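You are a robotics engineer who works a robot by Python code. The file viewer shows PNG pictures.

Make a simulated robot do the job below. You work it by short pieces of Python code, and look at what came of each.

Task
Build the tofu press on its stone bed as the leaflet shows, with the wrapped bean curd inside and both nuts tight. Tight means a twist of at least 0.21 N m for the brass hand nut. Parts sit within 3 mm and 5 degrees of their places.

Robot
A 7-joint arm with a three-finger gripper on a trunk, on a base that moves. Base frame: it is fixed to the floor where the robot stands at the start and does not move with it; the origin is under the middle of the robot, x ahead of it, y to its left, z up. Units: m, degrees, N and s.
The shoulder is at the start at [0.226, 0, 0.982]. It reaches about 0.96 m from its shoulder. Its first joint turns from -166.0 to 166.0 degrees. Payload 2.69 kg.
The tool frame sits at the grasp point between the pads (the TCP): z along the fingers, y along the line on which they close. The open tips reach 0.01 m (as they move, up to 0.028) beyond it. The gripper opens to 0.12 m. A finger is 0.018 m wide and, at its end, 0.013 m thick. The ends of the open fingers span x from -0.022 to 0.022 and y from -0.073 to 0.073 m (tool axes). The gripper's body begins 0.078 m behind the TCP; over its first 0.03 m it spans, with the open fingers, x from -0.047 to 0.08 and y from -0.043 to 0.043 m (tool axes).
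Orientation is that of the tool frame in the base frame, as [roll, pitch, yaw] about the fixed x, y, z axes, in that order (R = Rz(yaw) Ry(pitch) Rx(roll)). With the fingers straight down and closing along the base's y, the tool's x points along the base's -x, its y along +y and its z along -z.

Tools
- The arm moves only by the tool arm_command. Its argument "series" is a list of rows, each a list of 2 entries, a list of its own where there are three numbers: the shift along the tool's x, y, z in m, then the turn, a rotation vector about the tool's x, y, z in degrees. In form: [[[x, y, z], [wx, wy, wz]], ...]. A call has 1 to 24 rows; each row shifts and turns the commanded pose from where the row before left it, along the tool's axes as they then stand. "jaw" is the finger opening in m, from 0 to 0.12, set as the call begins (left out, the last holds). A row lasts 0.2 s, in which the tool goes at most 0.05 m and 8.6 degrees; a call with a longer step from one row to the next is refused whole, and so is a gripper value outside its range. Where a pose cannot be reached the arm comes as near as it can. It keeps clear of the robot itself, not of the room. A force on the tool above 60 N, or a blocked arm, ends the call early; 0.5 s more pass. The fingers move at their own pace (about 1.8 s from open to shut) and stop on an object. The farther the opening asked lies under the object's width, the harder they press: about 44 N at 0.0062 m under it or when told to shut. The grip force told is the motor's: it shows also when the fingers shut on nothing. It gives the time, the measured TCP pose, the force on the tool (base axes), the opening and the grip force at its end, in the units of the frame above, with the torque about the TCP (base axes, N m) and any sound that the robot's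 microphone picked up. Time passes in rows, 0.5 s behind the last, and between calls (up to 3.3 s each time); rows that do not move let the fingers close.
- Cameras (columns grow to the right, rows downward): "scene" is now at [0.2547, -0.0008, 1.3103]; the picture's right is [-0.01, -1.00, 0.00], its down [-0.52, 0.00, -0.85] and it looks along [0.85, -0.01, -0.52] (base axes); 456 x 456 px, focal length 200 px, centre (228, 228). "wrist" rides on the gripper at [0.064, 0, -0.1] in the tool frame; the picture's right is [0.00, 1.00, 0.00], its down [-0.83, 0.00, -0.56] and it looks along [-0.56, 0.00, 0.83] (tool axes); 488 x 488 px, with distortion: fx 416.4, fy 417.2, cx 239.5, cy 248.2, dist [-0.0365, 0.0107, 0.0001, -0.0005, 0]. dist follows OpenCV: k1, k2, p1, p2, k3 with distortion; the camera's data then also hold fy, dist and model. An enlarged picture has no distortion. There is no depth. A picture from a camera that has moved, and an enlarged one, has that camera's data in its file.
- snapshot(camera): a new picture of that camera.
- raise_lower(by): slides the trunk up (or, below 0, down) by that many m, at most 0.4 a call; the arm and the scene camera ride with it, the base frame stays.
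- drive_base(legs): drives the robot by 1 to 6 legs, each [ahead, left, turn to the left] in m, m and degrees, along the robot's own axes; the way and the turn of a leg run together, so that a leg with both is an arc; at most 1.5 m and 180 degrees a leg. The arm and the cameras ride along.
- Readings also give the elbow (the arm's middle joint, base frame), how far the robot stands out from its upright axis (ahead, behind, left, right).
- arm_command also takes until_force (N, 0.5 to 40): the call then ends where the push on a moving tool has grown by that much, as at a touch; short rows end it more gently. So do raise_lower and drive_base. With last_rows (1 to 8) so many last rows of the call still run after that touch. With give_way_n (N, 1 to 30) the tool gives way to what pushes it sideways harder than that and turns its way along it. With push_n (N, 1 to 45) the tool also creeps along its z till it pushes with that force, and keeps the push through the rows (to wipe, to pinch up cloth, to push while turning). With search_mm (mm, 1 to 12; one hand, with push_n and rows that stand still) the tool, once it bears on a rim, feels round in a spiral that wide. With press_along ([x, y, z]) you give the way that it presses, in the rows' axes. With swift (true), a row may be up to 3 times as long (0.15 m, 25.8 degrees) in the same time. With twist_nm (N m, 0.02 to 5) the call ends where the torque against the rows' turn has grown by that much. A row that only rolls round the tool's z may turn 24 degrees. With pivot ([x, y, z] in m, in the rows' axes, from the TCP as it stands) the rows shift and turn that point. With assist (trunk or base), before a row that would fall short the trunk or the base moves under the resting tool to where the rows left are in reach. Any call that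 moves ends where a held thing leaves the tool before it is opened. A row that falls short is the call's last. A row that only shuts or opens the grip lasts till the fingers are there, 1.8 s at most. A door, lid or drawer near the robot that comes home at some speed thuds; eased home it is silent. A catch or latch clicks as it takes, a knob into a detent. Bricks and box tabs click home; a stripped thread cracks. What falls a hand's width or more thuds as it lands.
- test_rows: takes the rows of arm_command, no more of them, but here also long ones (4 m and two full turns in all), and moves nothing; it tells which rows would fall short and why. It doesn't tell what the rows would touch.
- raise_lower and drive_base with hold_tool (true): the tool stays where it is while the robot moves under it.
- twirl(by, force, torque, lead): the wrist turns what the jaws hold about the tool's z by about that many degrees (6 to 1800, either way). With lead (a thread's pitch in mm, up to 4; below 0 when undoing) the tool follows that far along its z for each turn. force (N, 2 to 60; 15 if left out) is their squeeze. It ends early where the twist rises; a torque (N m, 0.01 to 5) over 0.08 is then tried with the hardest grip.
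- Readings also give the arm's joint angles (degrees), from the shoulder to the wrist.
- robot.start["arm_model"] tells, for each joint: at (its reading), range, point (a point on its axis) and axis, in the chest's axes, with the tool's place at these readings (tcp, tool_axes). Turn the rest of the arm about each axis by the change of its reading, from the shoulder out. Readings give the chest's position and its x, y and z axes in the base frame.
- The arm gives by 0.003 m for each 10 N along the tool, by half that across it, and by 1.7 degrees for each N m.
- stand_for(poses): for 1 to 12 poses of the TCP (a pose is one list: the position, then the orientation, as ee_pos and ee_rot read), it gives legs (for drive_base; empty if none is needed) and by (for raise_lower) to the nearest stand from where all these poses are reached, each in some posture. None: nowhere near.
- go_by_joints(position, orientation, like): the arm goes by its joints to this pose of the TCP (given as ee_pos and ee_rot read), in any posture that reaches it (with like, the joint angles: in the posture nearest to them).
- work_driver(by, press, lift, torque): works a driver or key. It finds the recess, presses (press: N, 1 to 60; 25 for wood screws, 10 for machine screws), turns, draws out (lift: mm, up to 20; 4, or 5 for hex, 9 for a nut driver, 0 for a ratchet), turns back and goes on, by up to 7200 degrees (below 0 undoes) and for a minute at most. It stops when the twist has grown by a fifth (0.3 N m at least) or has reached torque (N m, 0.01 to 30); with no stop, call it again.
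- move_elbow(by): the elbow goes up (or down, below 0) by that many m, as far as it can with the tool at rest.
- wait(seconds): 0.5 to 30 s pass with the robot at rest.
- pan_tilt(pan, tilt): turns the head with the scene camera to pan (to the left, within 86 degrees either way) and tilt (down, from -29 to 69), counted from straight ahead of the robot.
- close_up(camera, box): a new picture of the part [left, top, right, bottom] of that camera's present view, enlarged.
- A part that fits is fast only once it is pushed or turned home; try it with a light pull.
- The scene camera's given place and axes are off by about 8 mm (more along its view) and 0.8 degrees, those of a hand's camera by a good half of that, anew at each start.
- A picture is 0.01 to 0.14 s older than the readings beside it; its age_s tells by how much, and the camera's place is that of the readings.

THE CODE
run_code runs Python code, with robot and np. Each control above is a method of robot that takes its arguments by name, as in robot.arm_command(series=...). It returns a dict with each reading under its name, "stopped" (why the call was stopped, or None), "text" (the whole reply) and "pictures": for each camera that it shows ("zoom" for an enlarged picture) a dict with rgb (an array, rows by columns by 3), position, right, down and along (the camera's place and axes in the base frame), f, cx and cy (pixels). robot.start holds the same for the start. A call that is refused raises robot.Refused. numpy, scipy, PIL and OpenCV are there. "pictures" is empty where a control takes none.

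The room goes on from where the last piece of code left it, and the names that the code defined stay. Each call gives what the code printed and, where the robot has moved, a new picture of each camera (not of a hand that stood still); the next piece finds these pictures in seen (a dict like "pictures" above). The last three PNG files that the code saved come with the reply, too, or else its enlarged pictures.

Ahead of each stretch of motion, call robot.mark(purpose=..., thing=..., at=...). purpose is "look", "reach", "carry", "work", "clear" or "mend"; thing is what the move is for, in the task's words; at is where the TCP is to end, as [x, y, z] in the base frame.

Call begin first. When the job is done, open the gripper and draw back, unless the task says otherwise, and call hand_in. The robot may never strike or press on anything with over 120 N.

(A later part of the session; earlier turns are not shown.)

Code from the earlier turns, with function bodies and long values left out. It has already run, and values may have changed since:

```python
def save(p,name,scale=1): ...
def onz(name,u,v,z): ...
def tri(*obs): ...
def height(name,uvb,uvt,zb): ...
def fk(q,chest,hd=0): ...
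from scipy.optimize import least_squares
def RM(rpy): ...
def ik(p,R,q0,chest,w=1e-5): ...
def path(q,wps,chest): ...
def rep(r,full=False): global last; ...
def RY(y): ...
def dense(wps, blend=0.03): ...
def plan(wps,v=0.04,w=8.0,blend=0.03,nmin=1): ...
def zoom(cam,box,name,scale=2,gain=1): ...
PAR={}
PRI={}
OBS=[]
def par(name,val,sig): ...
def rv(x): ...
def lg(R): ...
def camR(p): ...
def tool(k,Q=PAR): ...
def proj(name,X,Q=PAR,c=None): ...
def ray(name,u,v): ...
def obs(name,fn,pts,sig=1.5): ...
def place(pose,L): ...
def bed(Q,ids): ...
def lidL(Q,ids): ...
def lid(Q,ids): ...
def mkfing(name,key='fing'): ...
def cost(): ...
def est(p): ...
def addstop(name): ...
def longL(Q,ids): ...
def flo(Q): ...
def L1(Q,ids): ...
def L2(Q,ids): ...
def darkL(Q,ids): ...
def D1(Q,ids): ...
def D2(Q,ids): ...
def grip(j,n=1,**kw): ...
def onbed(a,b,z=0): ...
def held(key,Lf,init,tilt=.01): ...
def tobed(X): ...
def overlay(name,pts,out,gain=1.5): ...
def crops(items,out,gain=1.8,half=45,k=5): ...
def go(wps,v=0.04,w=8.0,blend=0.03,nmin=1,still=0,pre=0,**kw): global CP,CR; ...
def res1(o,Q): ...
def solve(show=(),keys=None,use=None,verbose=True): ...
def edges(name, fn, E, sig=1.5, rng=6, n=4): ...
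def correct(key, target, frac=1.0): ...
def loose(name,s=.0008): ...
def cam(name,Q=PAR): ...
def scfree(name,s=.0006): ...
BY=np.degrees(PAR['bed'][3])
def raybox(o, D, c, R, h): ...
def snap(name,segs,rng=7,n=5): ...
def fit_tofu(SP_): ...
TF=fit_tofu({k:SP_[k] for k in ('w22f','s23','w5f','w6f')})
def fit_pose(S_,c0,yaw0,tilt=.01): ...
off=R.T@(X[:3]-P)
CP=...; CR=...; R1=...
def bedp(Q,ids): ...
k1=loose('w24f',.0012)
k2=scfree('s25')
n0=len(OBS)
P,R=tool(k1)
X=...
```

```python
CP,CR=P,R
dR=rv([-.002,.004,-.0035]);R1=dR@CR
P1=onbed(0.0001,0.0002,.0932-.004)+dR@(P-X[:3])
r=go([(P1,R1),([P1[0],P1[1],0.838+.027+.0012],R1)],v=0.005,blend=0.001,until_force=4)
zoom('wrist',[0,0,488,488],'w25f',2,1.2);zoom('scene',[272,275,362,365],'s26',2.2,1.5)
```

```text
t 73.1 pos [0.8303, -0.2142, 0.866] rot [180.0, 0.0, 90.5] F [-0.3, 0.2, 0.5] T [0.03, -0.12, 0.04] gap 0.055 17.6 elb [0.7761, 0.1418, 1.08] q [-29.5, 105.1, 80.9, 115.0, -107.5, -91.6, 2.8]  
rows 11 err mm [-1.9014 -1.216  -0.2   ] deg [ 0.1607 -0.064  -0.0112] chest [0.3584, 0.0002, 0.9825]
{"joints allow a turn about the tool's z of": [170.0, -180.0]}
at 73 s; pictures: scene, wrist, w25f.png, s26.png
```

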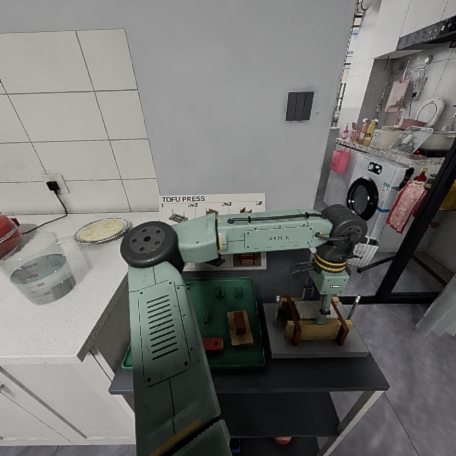

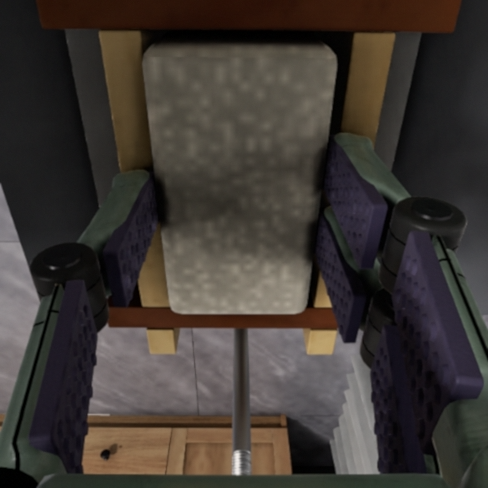

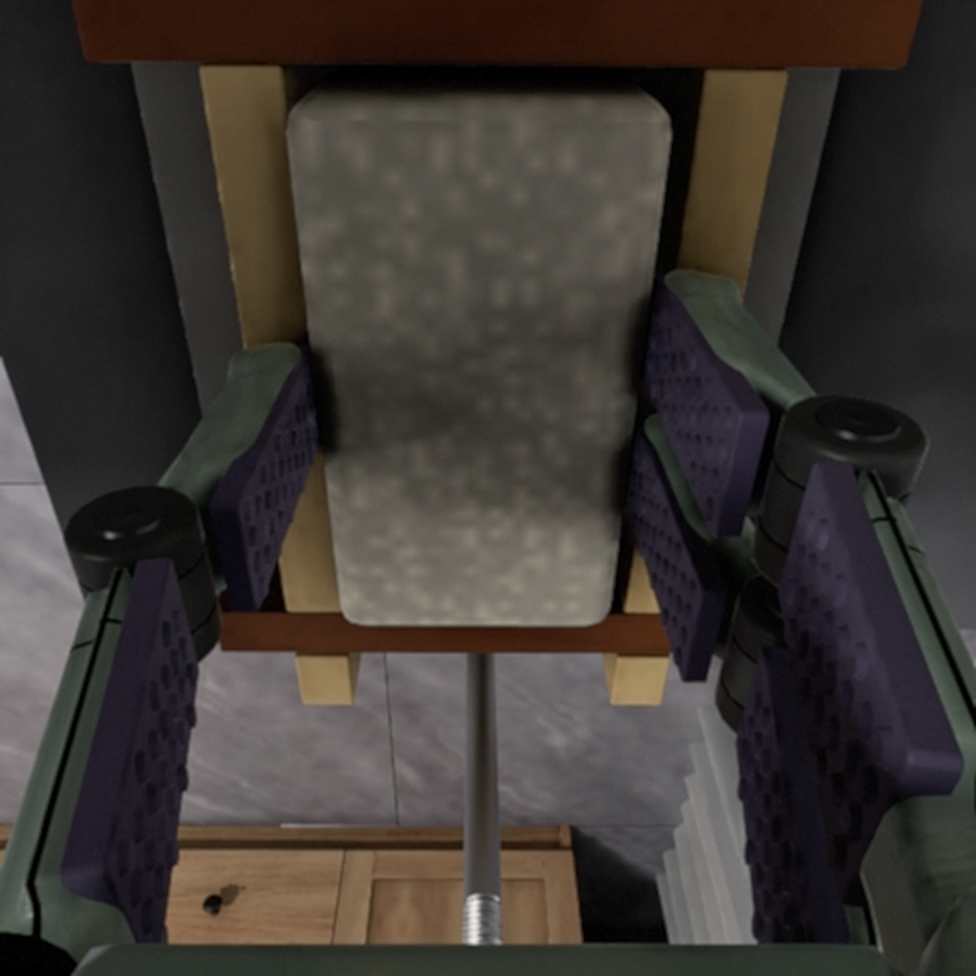

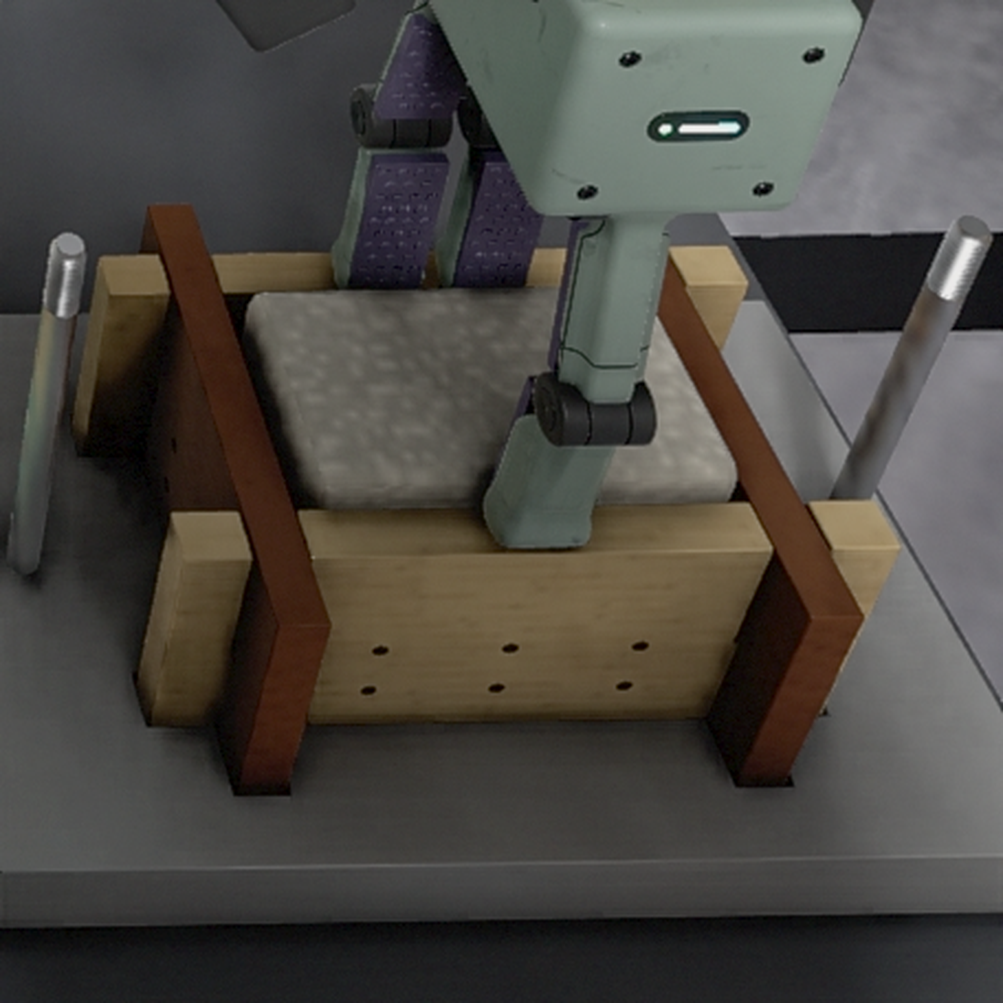

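```python
k1=loose('w25f',.0015);PRI[k1][1][3:]=.003;n0=len(OBS)
obs('w25f',bedp,[((-.0574,.0522,.064),(86,62)),((.0576,.0524,.064),(907,70)),((-.0417,-.0796,.064),(303,704)),((.0421,-.0796,.0638),(661,705)),((-.0297,-.0796,.064),(353,704)),((.0301,-.0796,.0638),(611,705))])
solve(keys=[k1],use=OBS[n0:]);P,R=tool(k1);d=tobed(P+R@np.array([-.0013,.0001,.0418]));print(P,d)
CP,CR=P,R
r=go([(CP+[-d[0]*.85,-d[1]*.8,.0007],CR)],nmin=2)
zoom('wrist',[0,0,488,488],'w26f',2,1.2)
robot.mark(purpose='clear',thing='wrapped bean curd',at=[CP[0],CP[1],0.93])
r=go([([CP[0],CP[1],0.93],CR)],pre=2,jaw=0.062);print(r['text'])
zoom('wrist',[100,0,388,288],'w27',2,1.8);zoom('scene',[272,275,362,365],'s27',2.2,1.5)
```

```text
w25f/bedp 0.8(1.6@3)
[ 0.83   -0.2136  0.8659] [-0.0021 -0.0004  0.0501]
t 73.7 pos [0.8336, -0.2157, 0.8677] rot [-179.7, 0.0, 90.4] F [0.9, -0.1, -3.0] T [0.0, 0.02, -0.01] gap 0.055 17.8 elb [0.779, 0.1405, 1.08] q [-29.4, 105.0, 80.9, 114.4, -107.6, -91.8, 3.2]  
rows 2 err mm [ 1.8448 -2.4996  1.091 ] deg [ 0.3229  0.2323 -0.3316] chest [0.3587, 0.0001, 0.9822]
{"joints allow a turn about the tool's z of": [170.0, -180.0]}
t 75.4 pos [0.8324, -0.2167, 0.93] rot [-179.8, 0.1, 90.4] F [0.2, -0.7, 0.5] T [0.0, -0.02, -0.02] gap 0.0614 0.1 elb [0.7702, 0.1378, 1.1091] q [-29.0, 108.8, 74.7, 110.2, -113.3, -97.0, 4.5]  
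rows 5 err mm [ 0.6448 -3.4996  0.    ] deg [ 0.2239  0.1313 -0.3314] chest [0.3586, 0.0002, 0.983]
{"joints allow a turn about the tool's z of": [170.0, -180.0]}
clock: 75.4
ee_pos: [0.8324, -0.2167, 0.93]
ee_rot: [-179.8, 0.1, 90.4]
force: [0.2, -0.7, 0.5]
wrist_torque: [0.0, -0.02, -0.02]
finger_gap: 0.0614
grip_force: 0.1
joint angles: [-29.0, 108.8, 74.7, 110.2, -113.3, -97.0, 4.5]
elbow: [0.7702, 0.1378, 1.1091]
joints allow a turn about the tool's z of: [170.0, -180.0]
trunk travel left (down, up): [-0.559, 0.054]
robot x, y, heading: [0.2346, 0.0046, 0.2]
stands out: [0.65, 0.306, 0.306, 0.306]
chest position: [0.3586, 0.0002, 0.983]
chest axes: [[1.0, 0.003, 0.0], [-0.003, 1.0, 0.0], [0.0, 0.0, 1.0]]
head pan, tilt: [-0.5, 31.6]
at 75 s; pictures: scene, wrist, w26f.png, w27.png, s27.png
```

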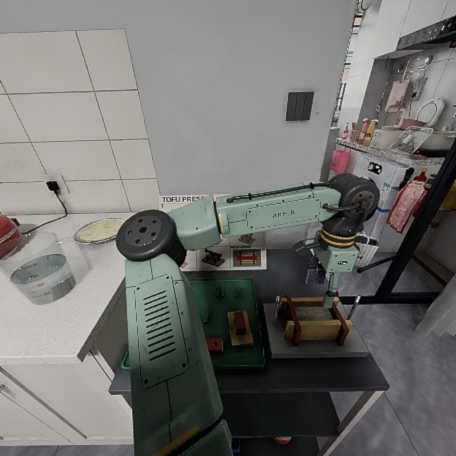

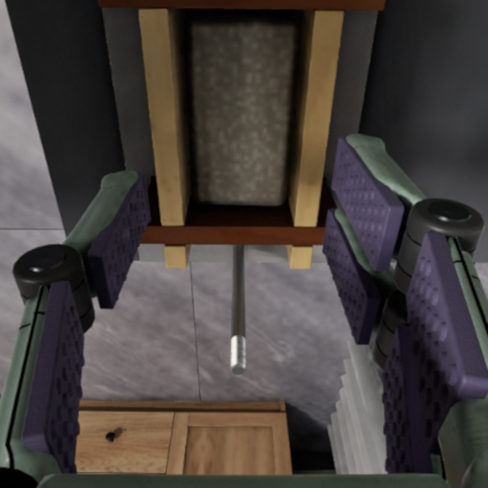

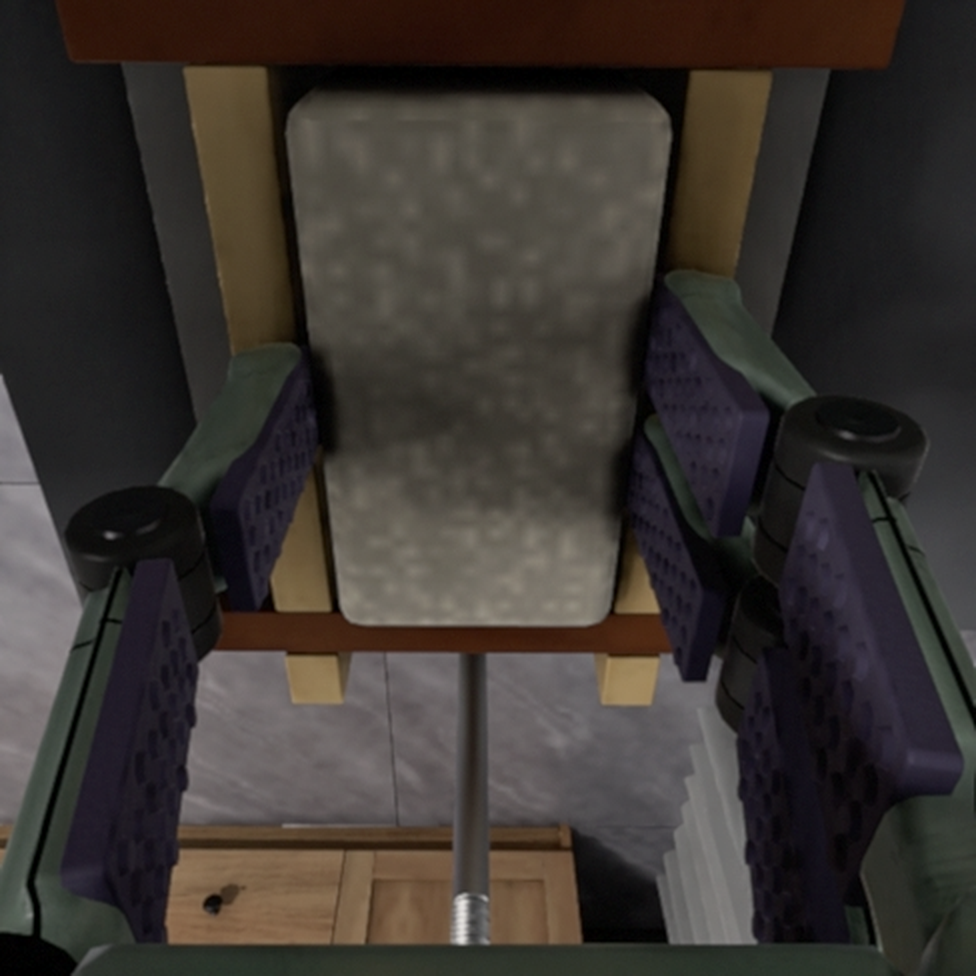

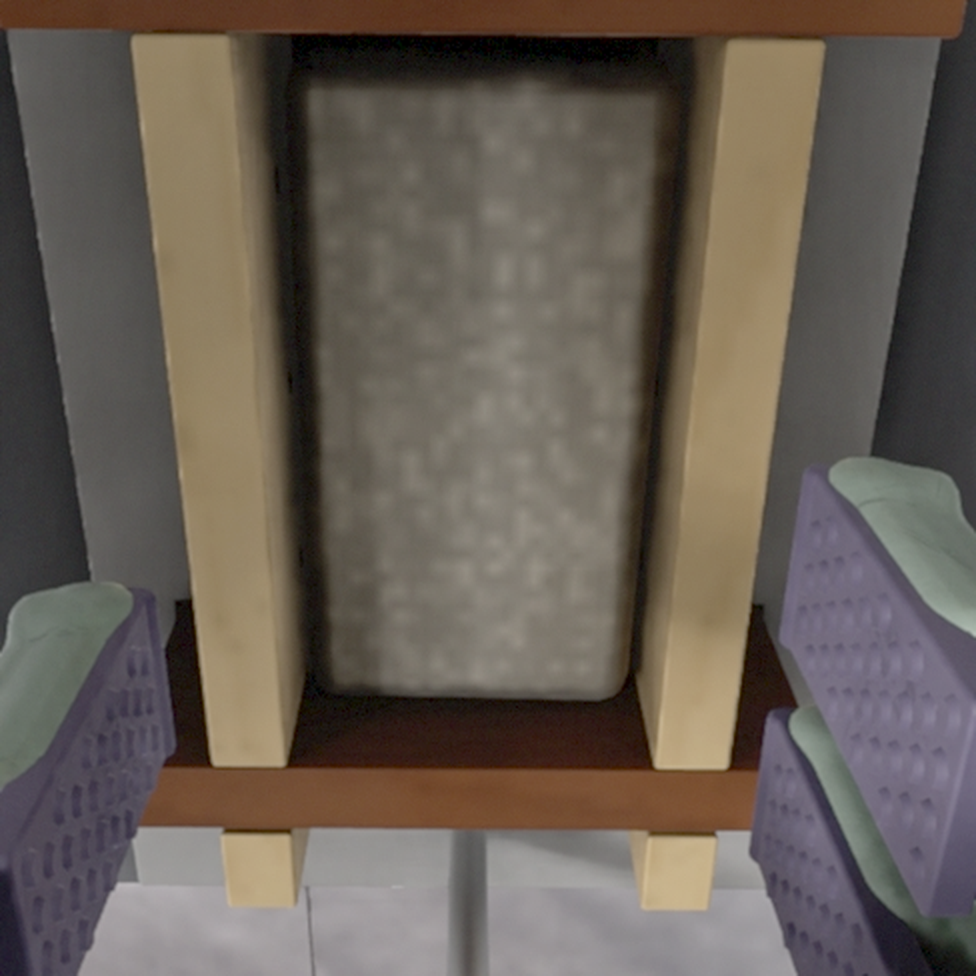

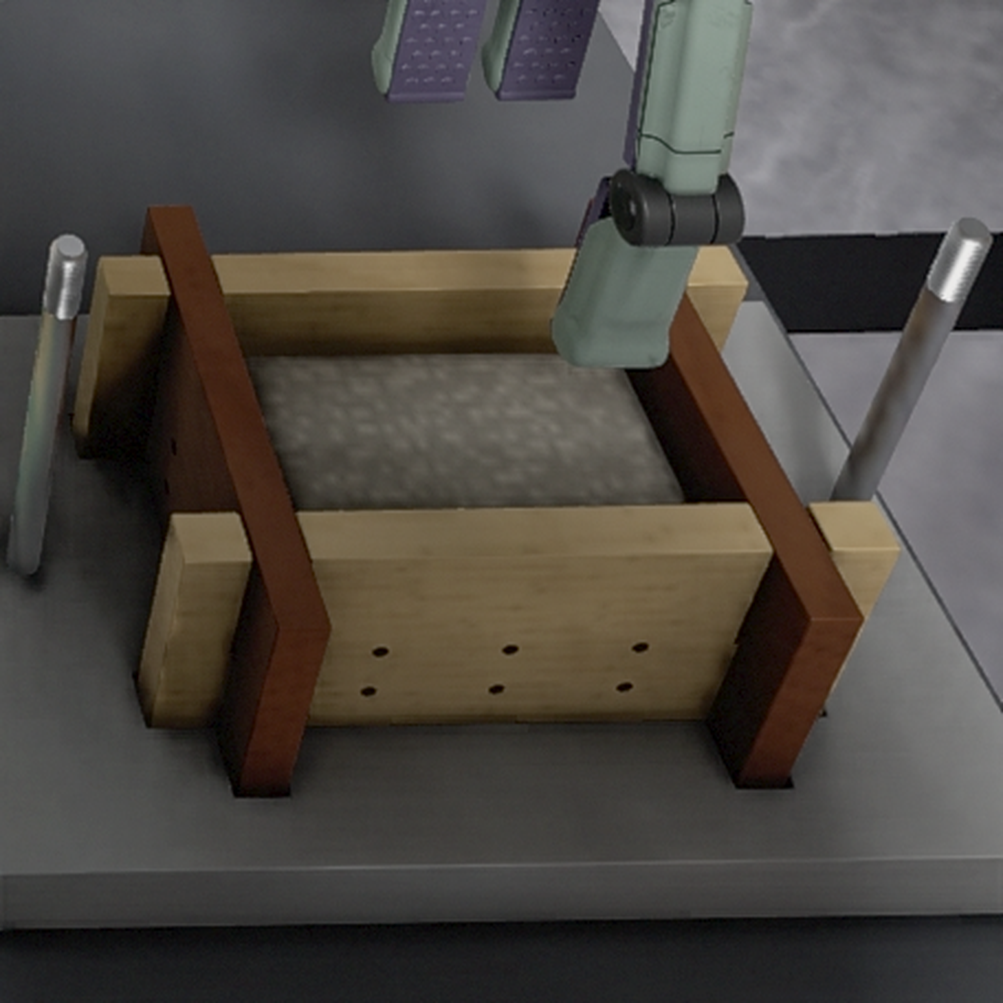

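```python
k1=loose('w27',.0015);PRI[k1][1][3:]=.003;n0=len(OBS)
obs('w27',bedp,[((.0576,.0524,.064),(961,36)),((-.0417,-.0796,.064),(229,907)),((.0421,-.0796,.0638),(710,910)),((-.0297,-.0796,.064),(297,907)),((.0301,-.0796,.0638),(642,910)),((-.0417,.0514,.064),(132,34)),((.0421,.0514,.064),(825,41)),((-.0417,-.0512,.064),(211,766)),((.0421,-.0512,.064),(729,770))])
solve(keys=[k1],use=OBS[n0:]);P,R=tool(k1);print(P-CP,np.degrees(lg(R@CR.T)))
for uv in [(480,699),(305,100),(672,100),(326,670),(629,670),(480,78)]: print(tobed(onz('w27',*uv,PAR['bed'][2]+.041)))
CP,CR=P,R
x,y,z,yw=PAR['lid'];zg=z+PAR['lidd'][5]-.014+.0277
robot.mark(purpose='reach',thing='lid',at=[x,y,zg])
R1=RY(180+np.degrees(yw))
r=go([([.833,-.16,0.95],RY(112)),([x,y,0.945],RY(165)),([x,y,0.86],R1),([x,y,zg],R1)],v=0.035,w=8.4,blend=0.04,jaw=0.044)
zoom('wrist',[0,0,488,488],'w28f',2,1.5);zoom('scene',[202,280,278,356],'s28',2.2,1.5)
```

```text
w27/bedp 0.8(2.2@0)
[ 0.     -0.0016 -0.0003] [ 0.1529  0.1023 -0.0693]
[ 0.0017 -0.0509  0.041 ]
[-0.0237  0.0421  0.041 ]
[0.0269 0.0426 0.041 ]
[-0.025  -0.0455  0.041 ]
[ 0.0274 -0.0449  0.041 ]
[0.0004 0.045  0.041 ]
t 78.9 pos [0.8373, -0.0152, 0.8119] rot [179.8, 0.0, -172.7] F [0.1, -0.3, 0.5] T [0.0, 0.02, 0.0] gap 0.0438 0.1 elb [0.6525, 0.2958, 1.0671] q [-62.1, 102.9, 85.4, 127.2, -102.9, -86.0, -72.4]  
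rows 15 err mm [3.0539 0.2844 2.1647] deg [ 0.1983  0.0261 -0.3851] chest [0.3585, 0.0002, 0.9821]
{"joints allow a turn about the tool's z of": [240.0, -100.0]}
at 79 s; pictures: scene, wrist, w28f.png, s28.png
```

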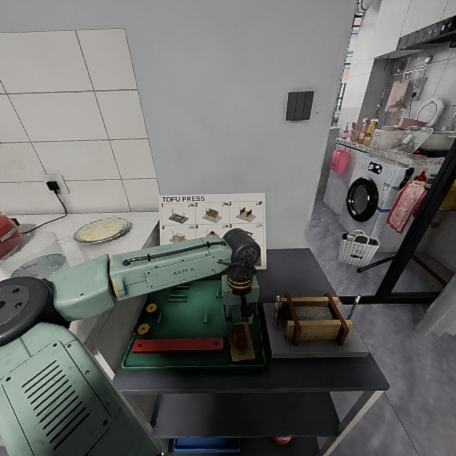

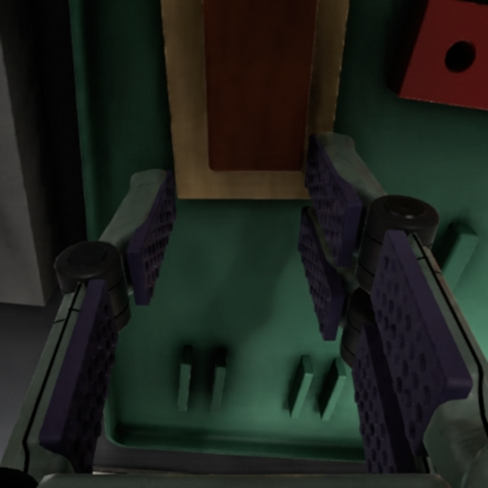

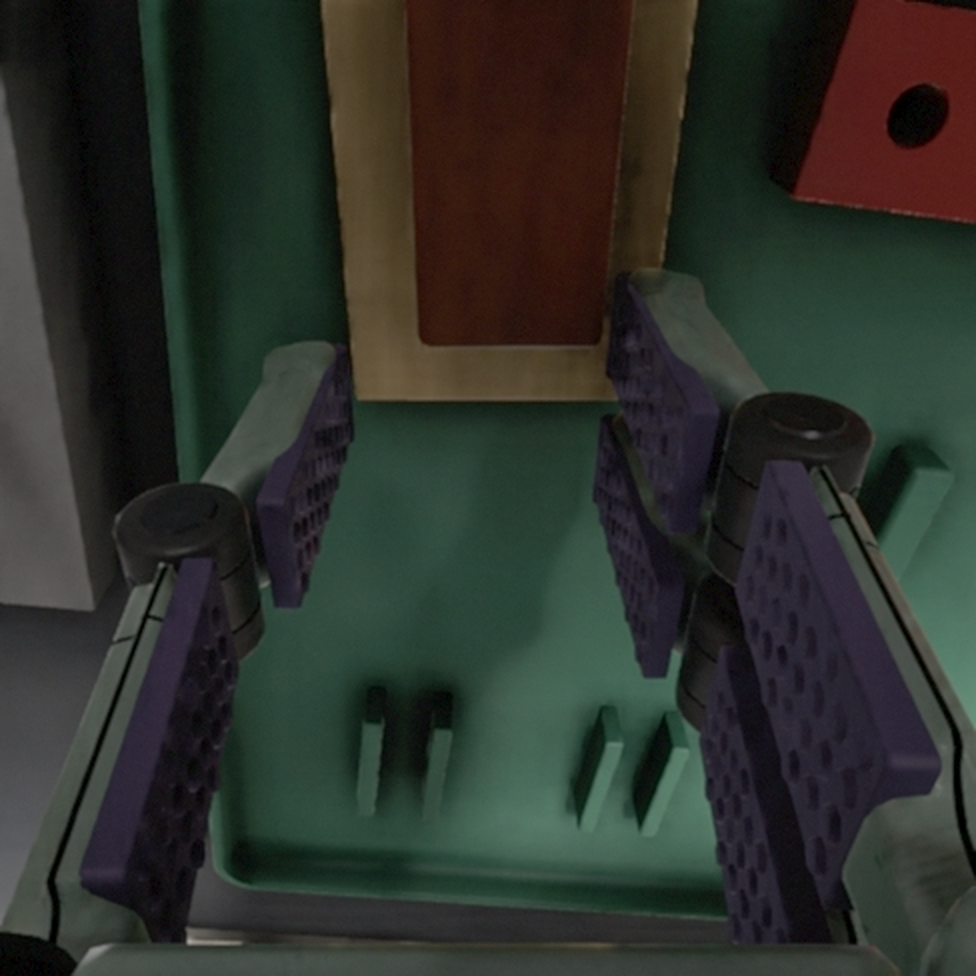

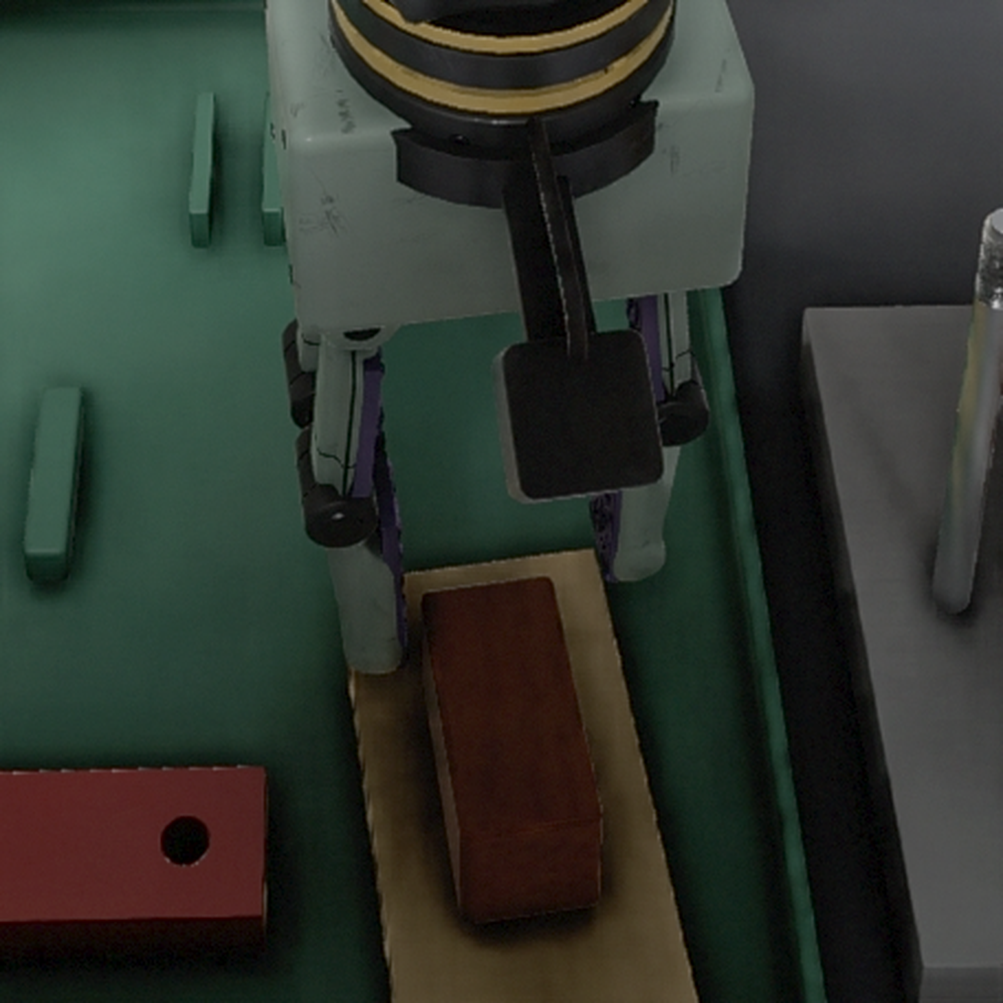

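```python
print(r['text'])
k1=loose('w28f',.0012);PRI[k1][1][3:]=.003;k2=scfree('s28');n0=len(OBS)
par('lid2',[.805,-.015,PAR['lid'][2],.13],[.02,.02,.0005,.05])
def lid2(Q,ids): return place(Q['lid2'],lidL(Q,ids))
obs('w28f',lid2,[(('t',1,-1),(351,400)),(('h',1,-1),(419,346)),(('h',1,1),(603,347))],2)
obs('w28f',bed,[(('c',1,1),(95,610))],2)
obs('s28',lid2,[(('t',1,-1),(592,548)),(('h',1,1),(420,595)),(('h',1,-1),(550,576)),(('h',-1,1),(458,838)),(('h',-1,-1),(605,815))],2.5)
obs('s28',bed,[(('c',1,1),(804,309)),(('c',-1,1),(922,968))],2)
solve(keys=[k1,k2,'lid2'],use=OBS[n0:])
edges('w28f',lid2,[(('t',-1,-1),('t',1,-1),(323,10),(346,330)),(('t',-1,1),('t',1,1),(697,10),(666,255))],rng=5)
solve(['lid2'],keys=[k1,k2,'lid2'],use=OBS[n0:]);P,R=tool(k1);print(P-CP,np.degrees(lg(R@CR.T)))
print(R.T@(lid2(PAR,[('h',0,0)])[0]-P))
zoom('scene',[118,270,268,380],'s28b',2.2,1.5)
```

```text
clock: 78.9
ee_pos: [0.8373, -0.0152, 0.8119]
ee_rot: [179.8, 0.0, -172.7]
force: [0.1, -0.3, 0.5]
wrist_torque: [0.0, 0.02, 0.0]
finger_gap: 0.0438
grip_force: 0.1
joint angles: [-62.1, 102.9, 85.4, 127.2, -102.9, -86.0, -72.4]
elbow: [0.6525, 0.2958, 1.0671]
joints allow a turn about the tool's z of: [240.0, -100.0]
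trunk travel left (down, up): [-0.559, 0.054]
robot x, y, heading: [0.2346, 0.0046, 0.2]
stands out: [0.652, 0.306, 0.361, 0.306]
chest position: [0.3585, 0.0002, 0.9821]
chest axes: [[1.0, 0.003, 0.0001], [-0.003, 1.0, 0.0], [-0.0001, 0.0, 1.0]]
head pan, tilt: [-0.5, 31.6]
w28f/lid2 1.2(2.5@0); w28f/bed 0.5(0.8@0); s28/lid2 1.0(1.9@4); s28/bed 0.3(0.5@1)
  edge ('t', -1, -1) ('t', 1, -1) [1.5, 1.0, 0.5, 0.75]
  edge ('t', -1, 1) ('t', 1, 1) [1.0, 0.75, 0.5, 0.0]
w28f/lid2 1.2(2.4@0); w28f/bed 0.6(0.9@0); s28/lid2 1.0(1.8@4); s28/bed 0.3(0.5@1); w28f/e_lid2 0.2(0.2@0)
lid2 [ 0.7953 -0.0165  0.7656  0.1352] 
   +- [0.0004 0.0003 0.0005 0.0046]
[ 0.0023 -0.0003 -0.0001] [ 0.1484 -0.0679 -0.1782]
[0.041  0.0046 0.0132]
at 79 s; pictures: s28b.png
```

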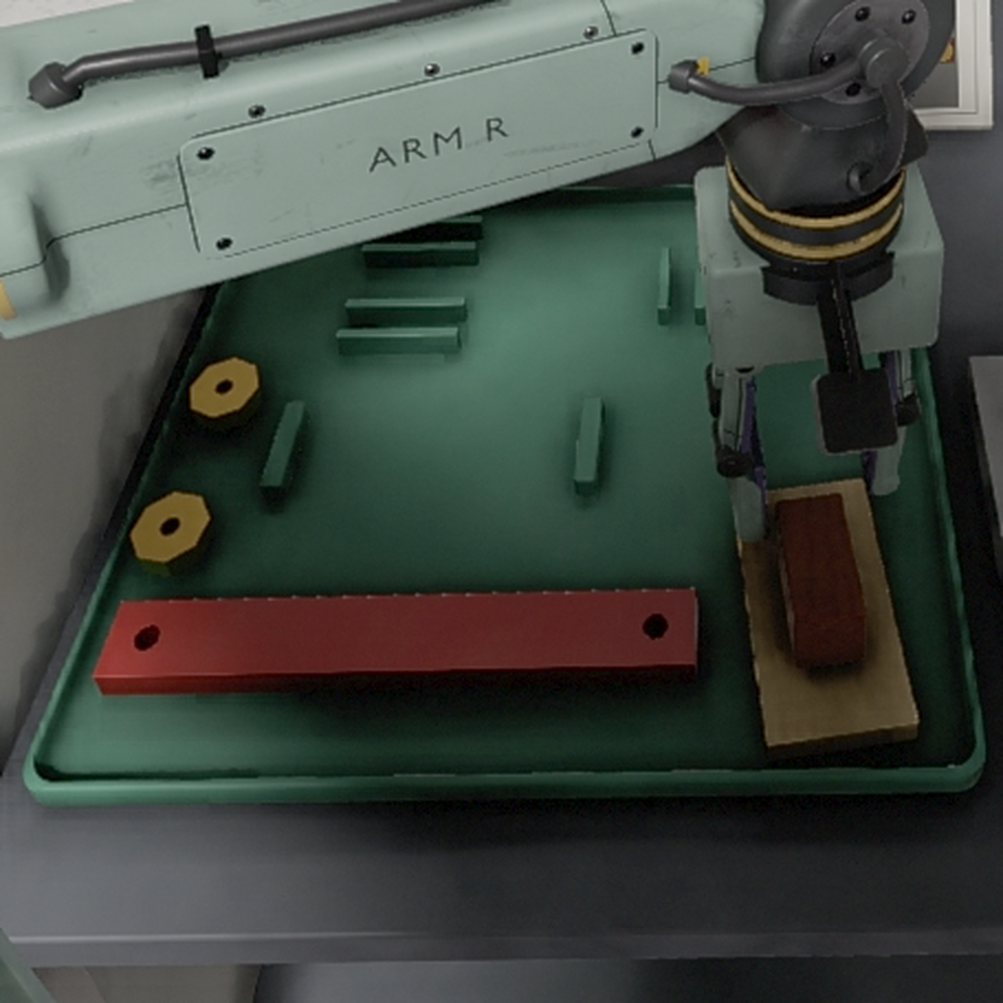

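```python
CP,CR=P,R
x,y,z,yw=PAR['lid2'];zg=z+PAR['lidd'][5]-.014+.0277
robot.mark(purpose='reach',thing='lid',at=[x,y,zg])
R1=RY(180+np.degrees(yw));G=np.array([x,y,zg])
r=go([(G-R1@[.033,0,0],R1),(G,R1)],v=0.015,blend=0.003)
zoom('wrist',[0,0,488,488],'w29f',2,1.5)
```

```text
t 80.4 pos [0.7961, -0.0154, 0.8111] rot [179.7, 0.1, -172.7] F [-0.2, -0.4, 0.2] T [0.01, -0.02, 0.01] gap 0.0438 0.0 elb [0.6322, 0.3046, 1.0687] q [-66.0, 103.6, 83.6, 134.7, -104.0, -85.1, -76.1]  
rows 5 err mm [0.8168 1.1448 0.9948] deg [ 0.3105 -0.0599 -0.4473] chest [0.3585, 0.0002, 0.9821]
{"joints allow a turn about the tool's z of": [250.0, -100.0]}
at 80 s; pictures: scene, wrist, w29f.png
```

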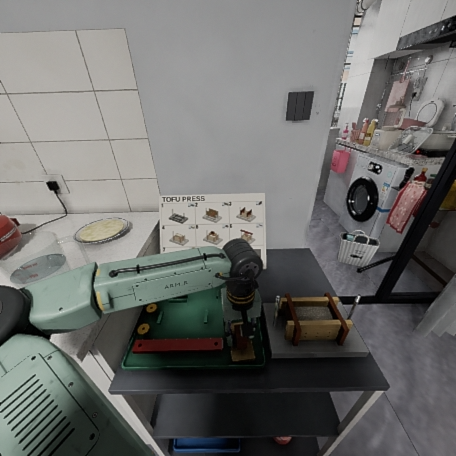

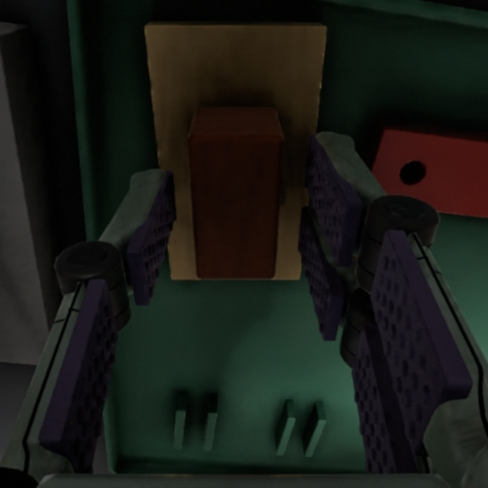

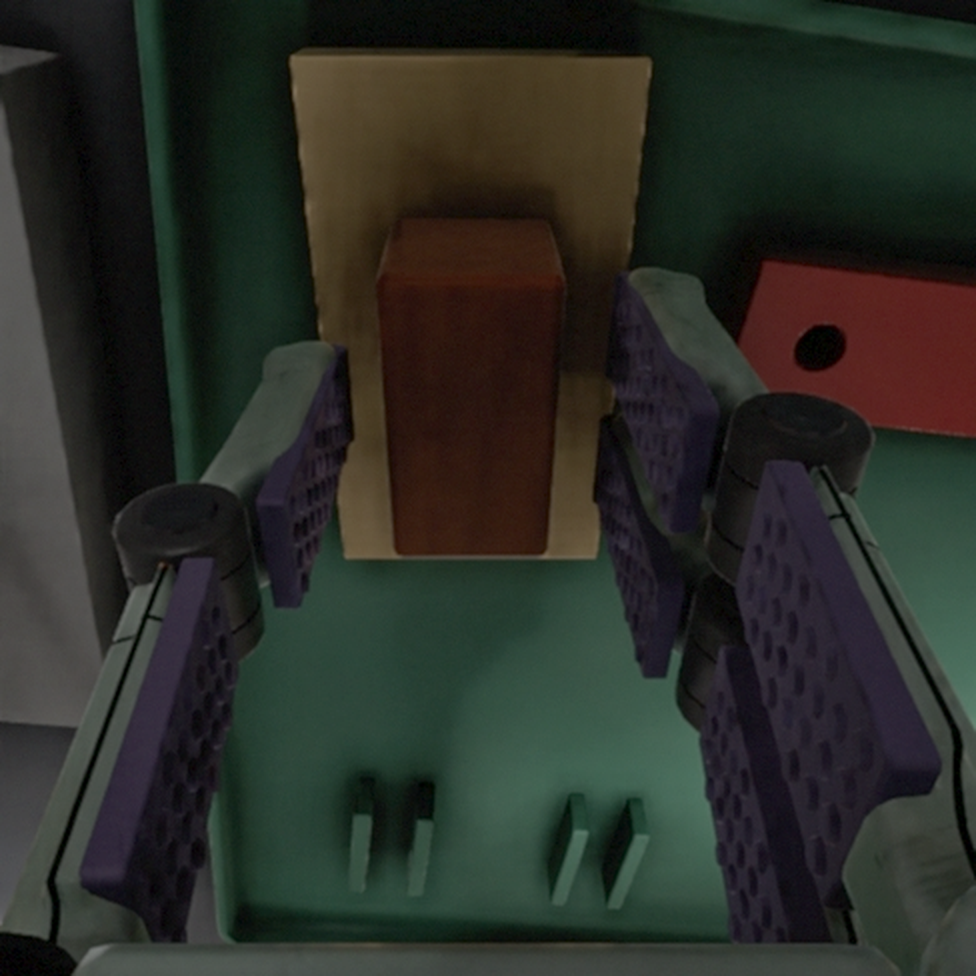

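```python
k1=loose('w29f',.001);PRI[k1][1][3:]=.003;n1=len(OBS)
obs('w29f',lid2,[(('t',-1,-1),(290,56)),(('t',-1,1),(652,57)),(('t',1,-1),(343,559)),(('t',1,1),(598,559)),(('h',1,-1),(394,554)),(('h',1,1),(547,555)),(('h',-1,-1),(376,277)),(('h',-1,1),(566,278))],2)
solve(['lid2','lidd'],keys=[k1,'lid2','lidd'],use=[o for o in OBS if 'lid' in o[1].__name__]);P,R=tool(k1);print(P-CP,np.degrees(lg(R@CR.T)))
off=R.T@(PAR['lid2'][:3]-P);print(off)
CP,CR=P,R
r=go([(CP+R@[0,off[1]*.7,0],CR)],jaw=0.022,still=2)
R1=RY(90+BY)
T=onbed(0.0001,0.0002,.064+.006+.010)-R1@(off*[1,0,1])
robot.mark(purpose='carry',thing='lid',at=(T-[0,0,.028]).tolist())
r=go([([CP[0],CP[1],0.84],CR),([CP[0]+.003,CP[1]-.005,0.972],RY(158)),([T[0],T[1],0.972],RY(97)),([T[0],T[1],0.93],R1),(T,R1)],v=0.035,w=8.4,blend=0.028)
zoom('wrist',[0,0,488,488],'w30f',2,1.5);zoom('scene',[272,275,362,365],'s30',2.2,1.5)
```

```text
w4l/lid 0.5(0.9@1); s5t/lid 0.5(1.1@8); w19f/lid 0.9(1.5@2); w22f/lid 1.4(4.3@5); w28f/lid2 1.1(2.5@0); s28/lid2 0.8(1.4@4); w28f/e_lid2 0.2(0.2@1); w29f/lid2 0.4(0.8@2)
lid2 [ 0.7954 -0.0165  0.7652  0.1368] 
   +- [0.0003 0.0001 0.0004 0.003 ]
lidd [0.0508 0.0288 0.0105 0.0256 0.0137 0.0311] 
   +- [0.0001 0.0001 0.001  0.0001 0.0001 0.0002]
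[-0.0002  0.001   0.0008] [ 0.1487  0.0083 -0.1909]
[-0.0001 -0.0011  0.0457]
t 81.8 pos [0.7944, -0.016, 0.8107] rot [179.7, 0.1, -172.7] F [-0.2, 0.3, -0.3] T [0.01, -0.01, 0.02] gap 0.028 42.3 elb [0.6329, 0.3047, 1.0723] q [-65.8, 103.6, 83.6, 134.7, -104.0, -85.1, -76.3]  
rows 3 err mm [-0.818   0.3332 -0.1608] deg [ 0.1617 -0.0681 -0.2565] chest [0.3586, 0.0002, 0.9821]
{'mean force': [-0.4, 0.36, -0.22], "joints allow a turn about the tool's z of": [250.0, -100.0]}
t 85.5 pos [0.8332, -0.2144, 0.9017] rot [-180.0, 0.1, 90.8] F [-0.9, -0.2, -0.6] T [-0.01, -0.03, 0.02] gap 0.028 42.5 elb [0.7817, 0.1391, 1.0792] q [-28.8, 104.5, 75.8, 112.5, -109.0, -97.0, 2.6]  
rows 16 err mm [ 0.9777 -0.1162  2.0377] deg [-0.1    -0.0013  0.1329] chest [0.3585, 0.0001, 0.9824]
{"joints allow a turn about the tool's z of": [170.0, -180.0]}
at 85 s; pictures: scene, wrist, w30f.png, s30.png
```

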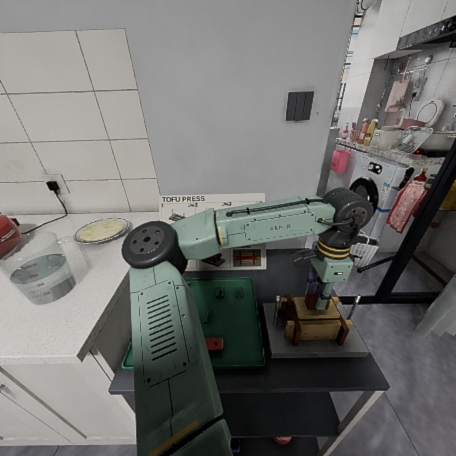

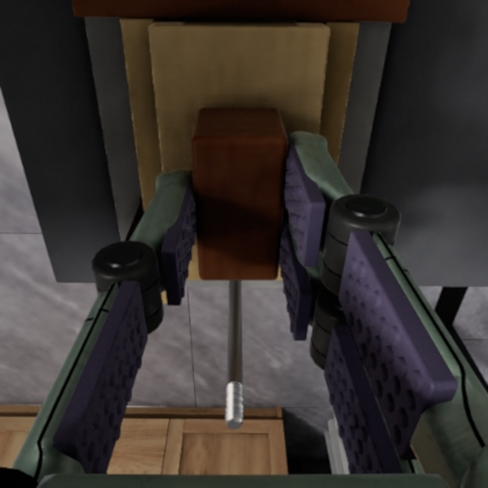

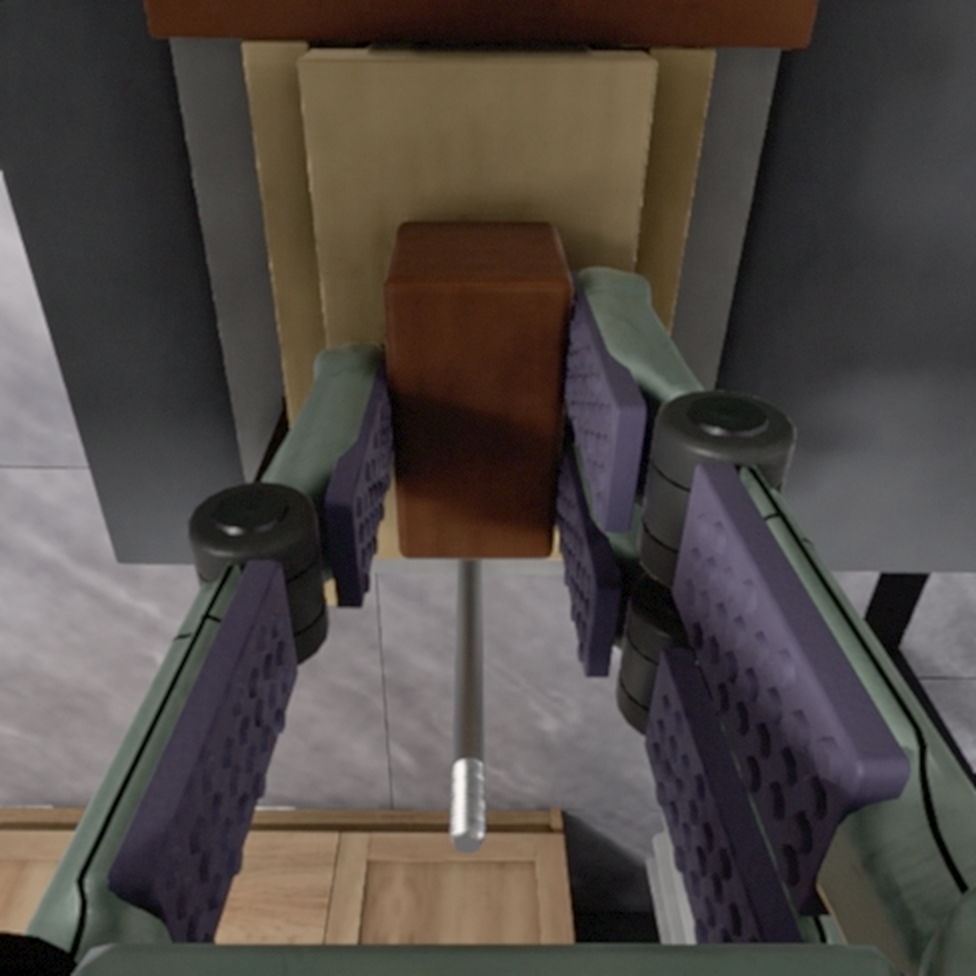

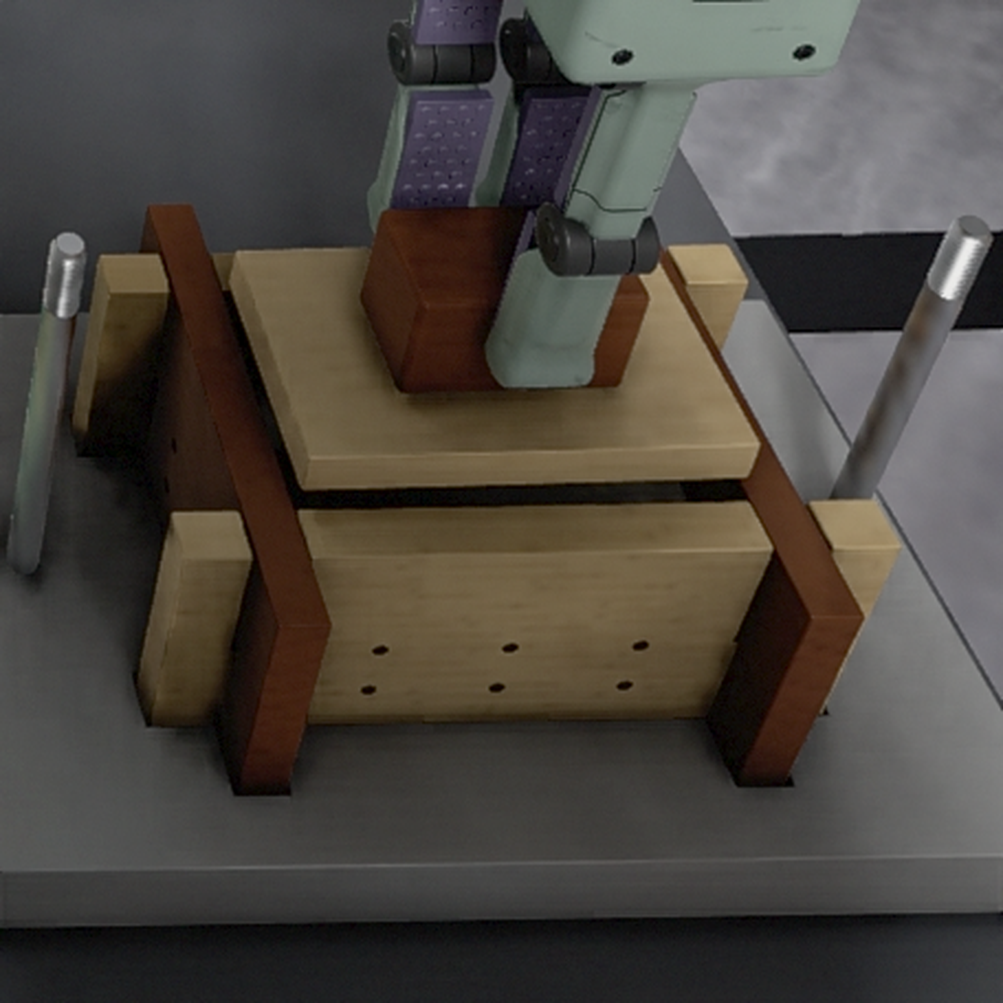

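```python
k1=loose('w30f',.0012);PRI[k1][1][3:]=.003;k2=scfree('s30');n0=len(OBS)
obs('w30f',bedp,[((-.0574,.0522,.064),(151,37)),((.0576,.0524,.064),(808,48)),((-.0417,.0514,.064),(242,41)),((.0421,.0514,.064),(716,49)),((0,-.102,.1192),(467,842))])
obs('s30',bed,[(('p',1),(68,243)),(('p',-1),(974,227)),(('s',-1,1,1),(235,796)),(('s',-1,1,-1),(292,795)),(('s',-1,-1,-1),(737,786)),(('s',-1,-1,1),(795,785))])
H8=held('H8',lidL,[0,0,.08],tilt=.008)
obs('w30f',H8,[(('t',-1,-1),(297,58)),(('t',-1,1),(658,60)),(('h',1,-1),(400,557)),(('h',1,1),(553,558)),(('h',-1,-1),(384,280)),(('h',-1,1),(573,282))],2)
obs('s30',H8,[(('t',-1,1),(237,251)),(('t',-1,-1),(309,457)),(('t',1,-1),(760,445)),(('b',-1,-1),(302,490)),(('b',1,-1),(747,478))],1.5)
PAR['H8'][5]=PRI['H8'][0][5]=-np.pi/2
solve(['H8'],keys=[k1,k2,'H8'],use=OBS[n0:])
P,R=tool(k1);print(P-CP,np.degrees(lg(R@CR.T)))
E=lg(rv(PAR['H8'][3:])@rv([0,0,np.pi/2]));print(E,tobed(H8(PAR,[('b',i,j) for i in (-1,1) for j in (-1,1)])))
```

```text
w30f/bedp 1.0(1.9@1); s30/bed 0.8(1.3@5); w30f/H8 0.3(0.6@1); s30/H8 1.2(2.1@0)
H8 [ 0.0005  0.0004  0.0809  0.0022  0.0044 -1.5585] 
   +- [0.0002 0.0002 0.0004 0.0051 0.0053 0.003 ]
[0.0004 0.0007 0.001 ] [-0.1677  0.142   0.3112]
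[0.0042 0.0014 0.0123] [[-0.0289  0.0509  0.0706]
 [ 0.0287  0.0516  0.0705]
 [-0.0277 -0.0508  0.0702]
 [ 0.03   -0.0501  0.0701]]
at 85 s; pictures: none, as the robot has not moved
```

```python
CP,CR=P,R
X=place(PAR['bed'],PAR['H8'][:3]);dR=rv(-E*[.5,.5,.9]);R1=dR@CR
P1=onbed(0.0002,0.0001,.0809-.003)+dR@(P-X)
r=go([(P1,R1),(P1-[0,0,.030],R1)],v=0.004,blend=0.001,until_force=5)
zoom('wrist',[0,0,488,488],'w31f',2,1.5);zoom('scene',[272,275,362,365],'s31',2.2,1.5);print(P)
```

```text
t 87.8 pos [0.8316, -0.2155, 0.8755] rot [179.9, 0.2, 90.2] F [0.2, 0.0, 0.2] T [-0.01, -0.01, 0.01] gap 0.028 42.8 elb [0.7813, 0.1413, 1.0648] q [-28.7, 102.4, 77.9, 114.1, -106.3, -95.6, 2.5] STOP stopped in row 9: the force on the tool changed by as much as was asked; the commanded pose now lies on the row's line, as far along as the tool got
rows 10 err mm [0. 0. 0.] deg [ 0.0885 -0.2048 -0.1457] chest [0.3585, 0.0002, 0.9823]
{"joints allow a turn about the tool's z of": [170.0, -180.0]}
[ 0.8327 -0.2136  0.9007]
at 88 s; pictures: scene, wrist, w31f.png, s31.png
```

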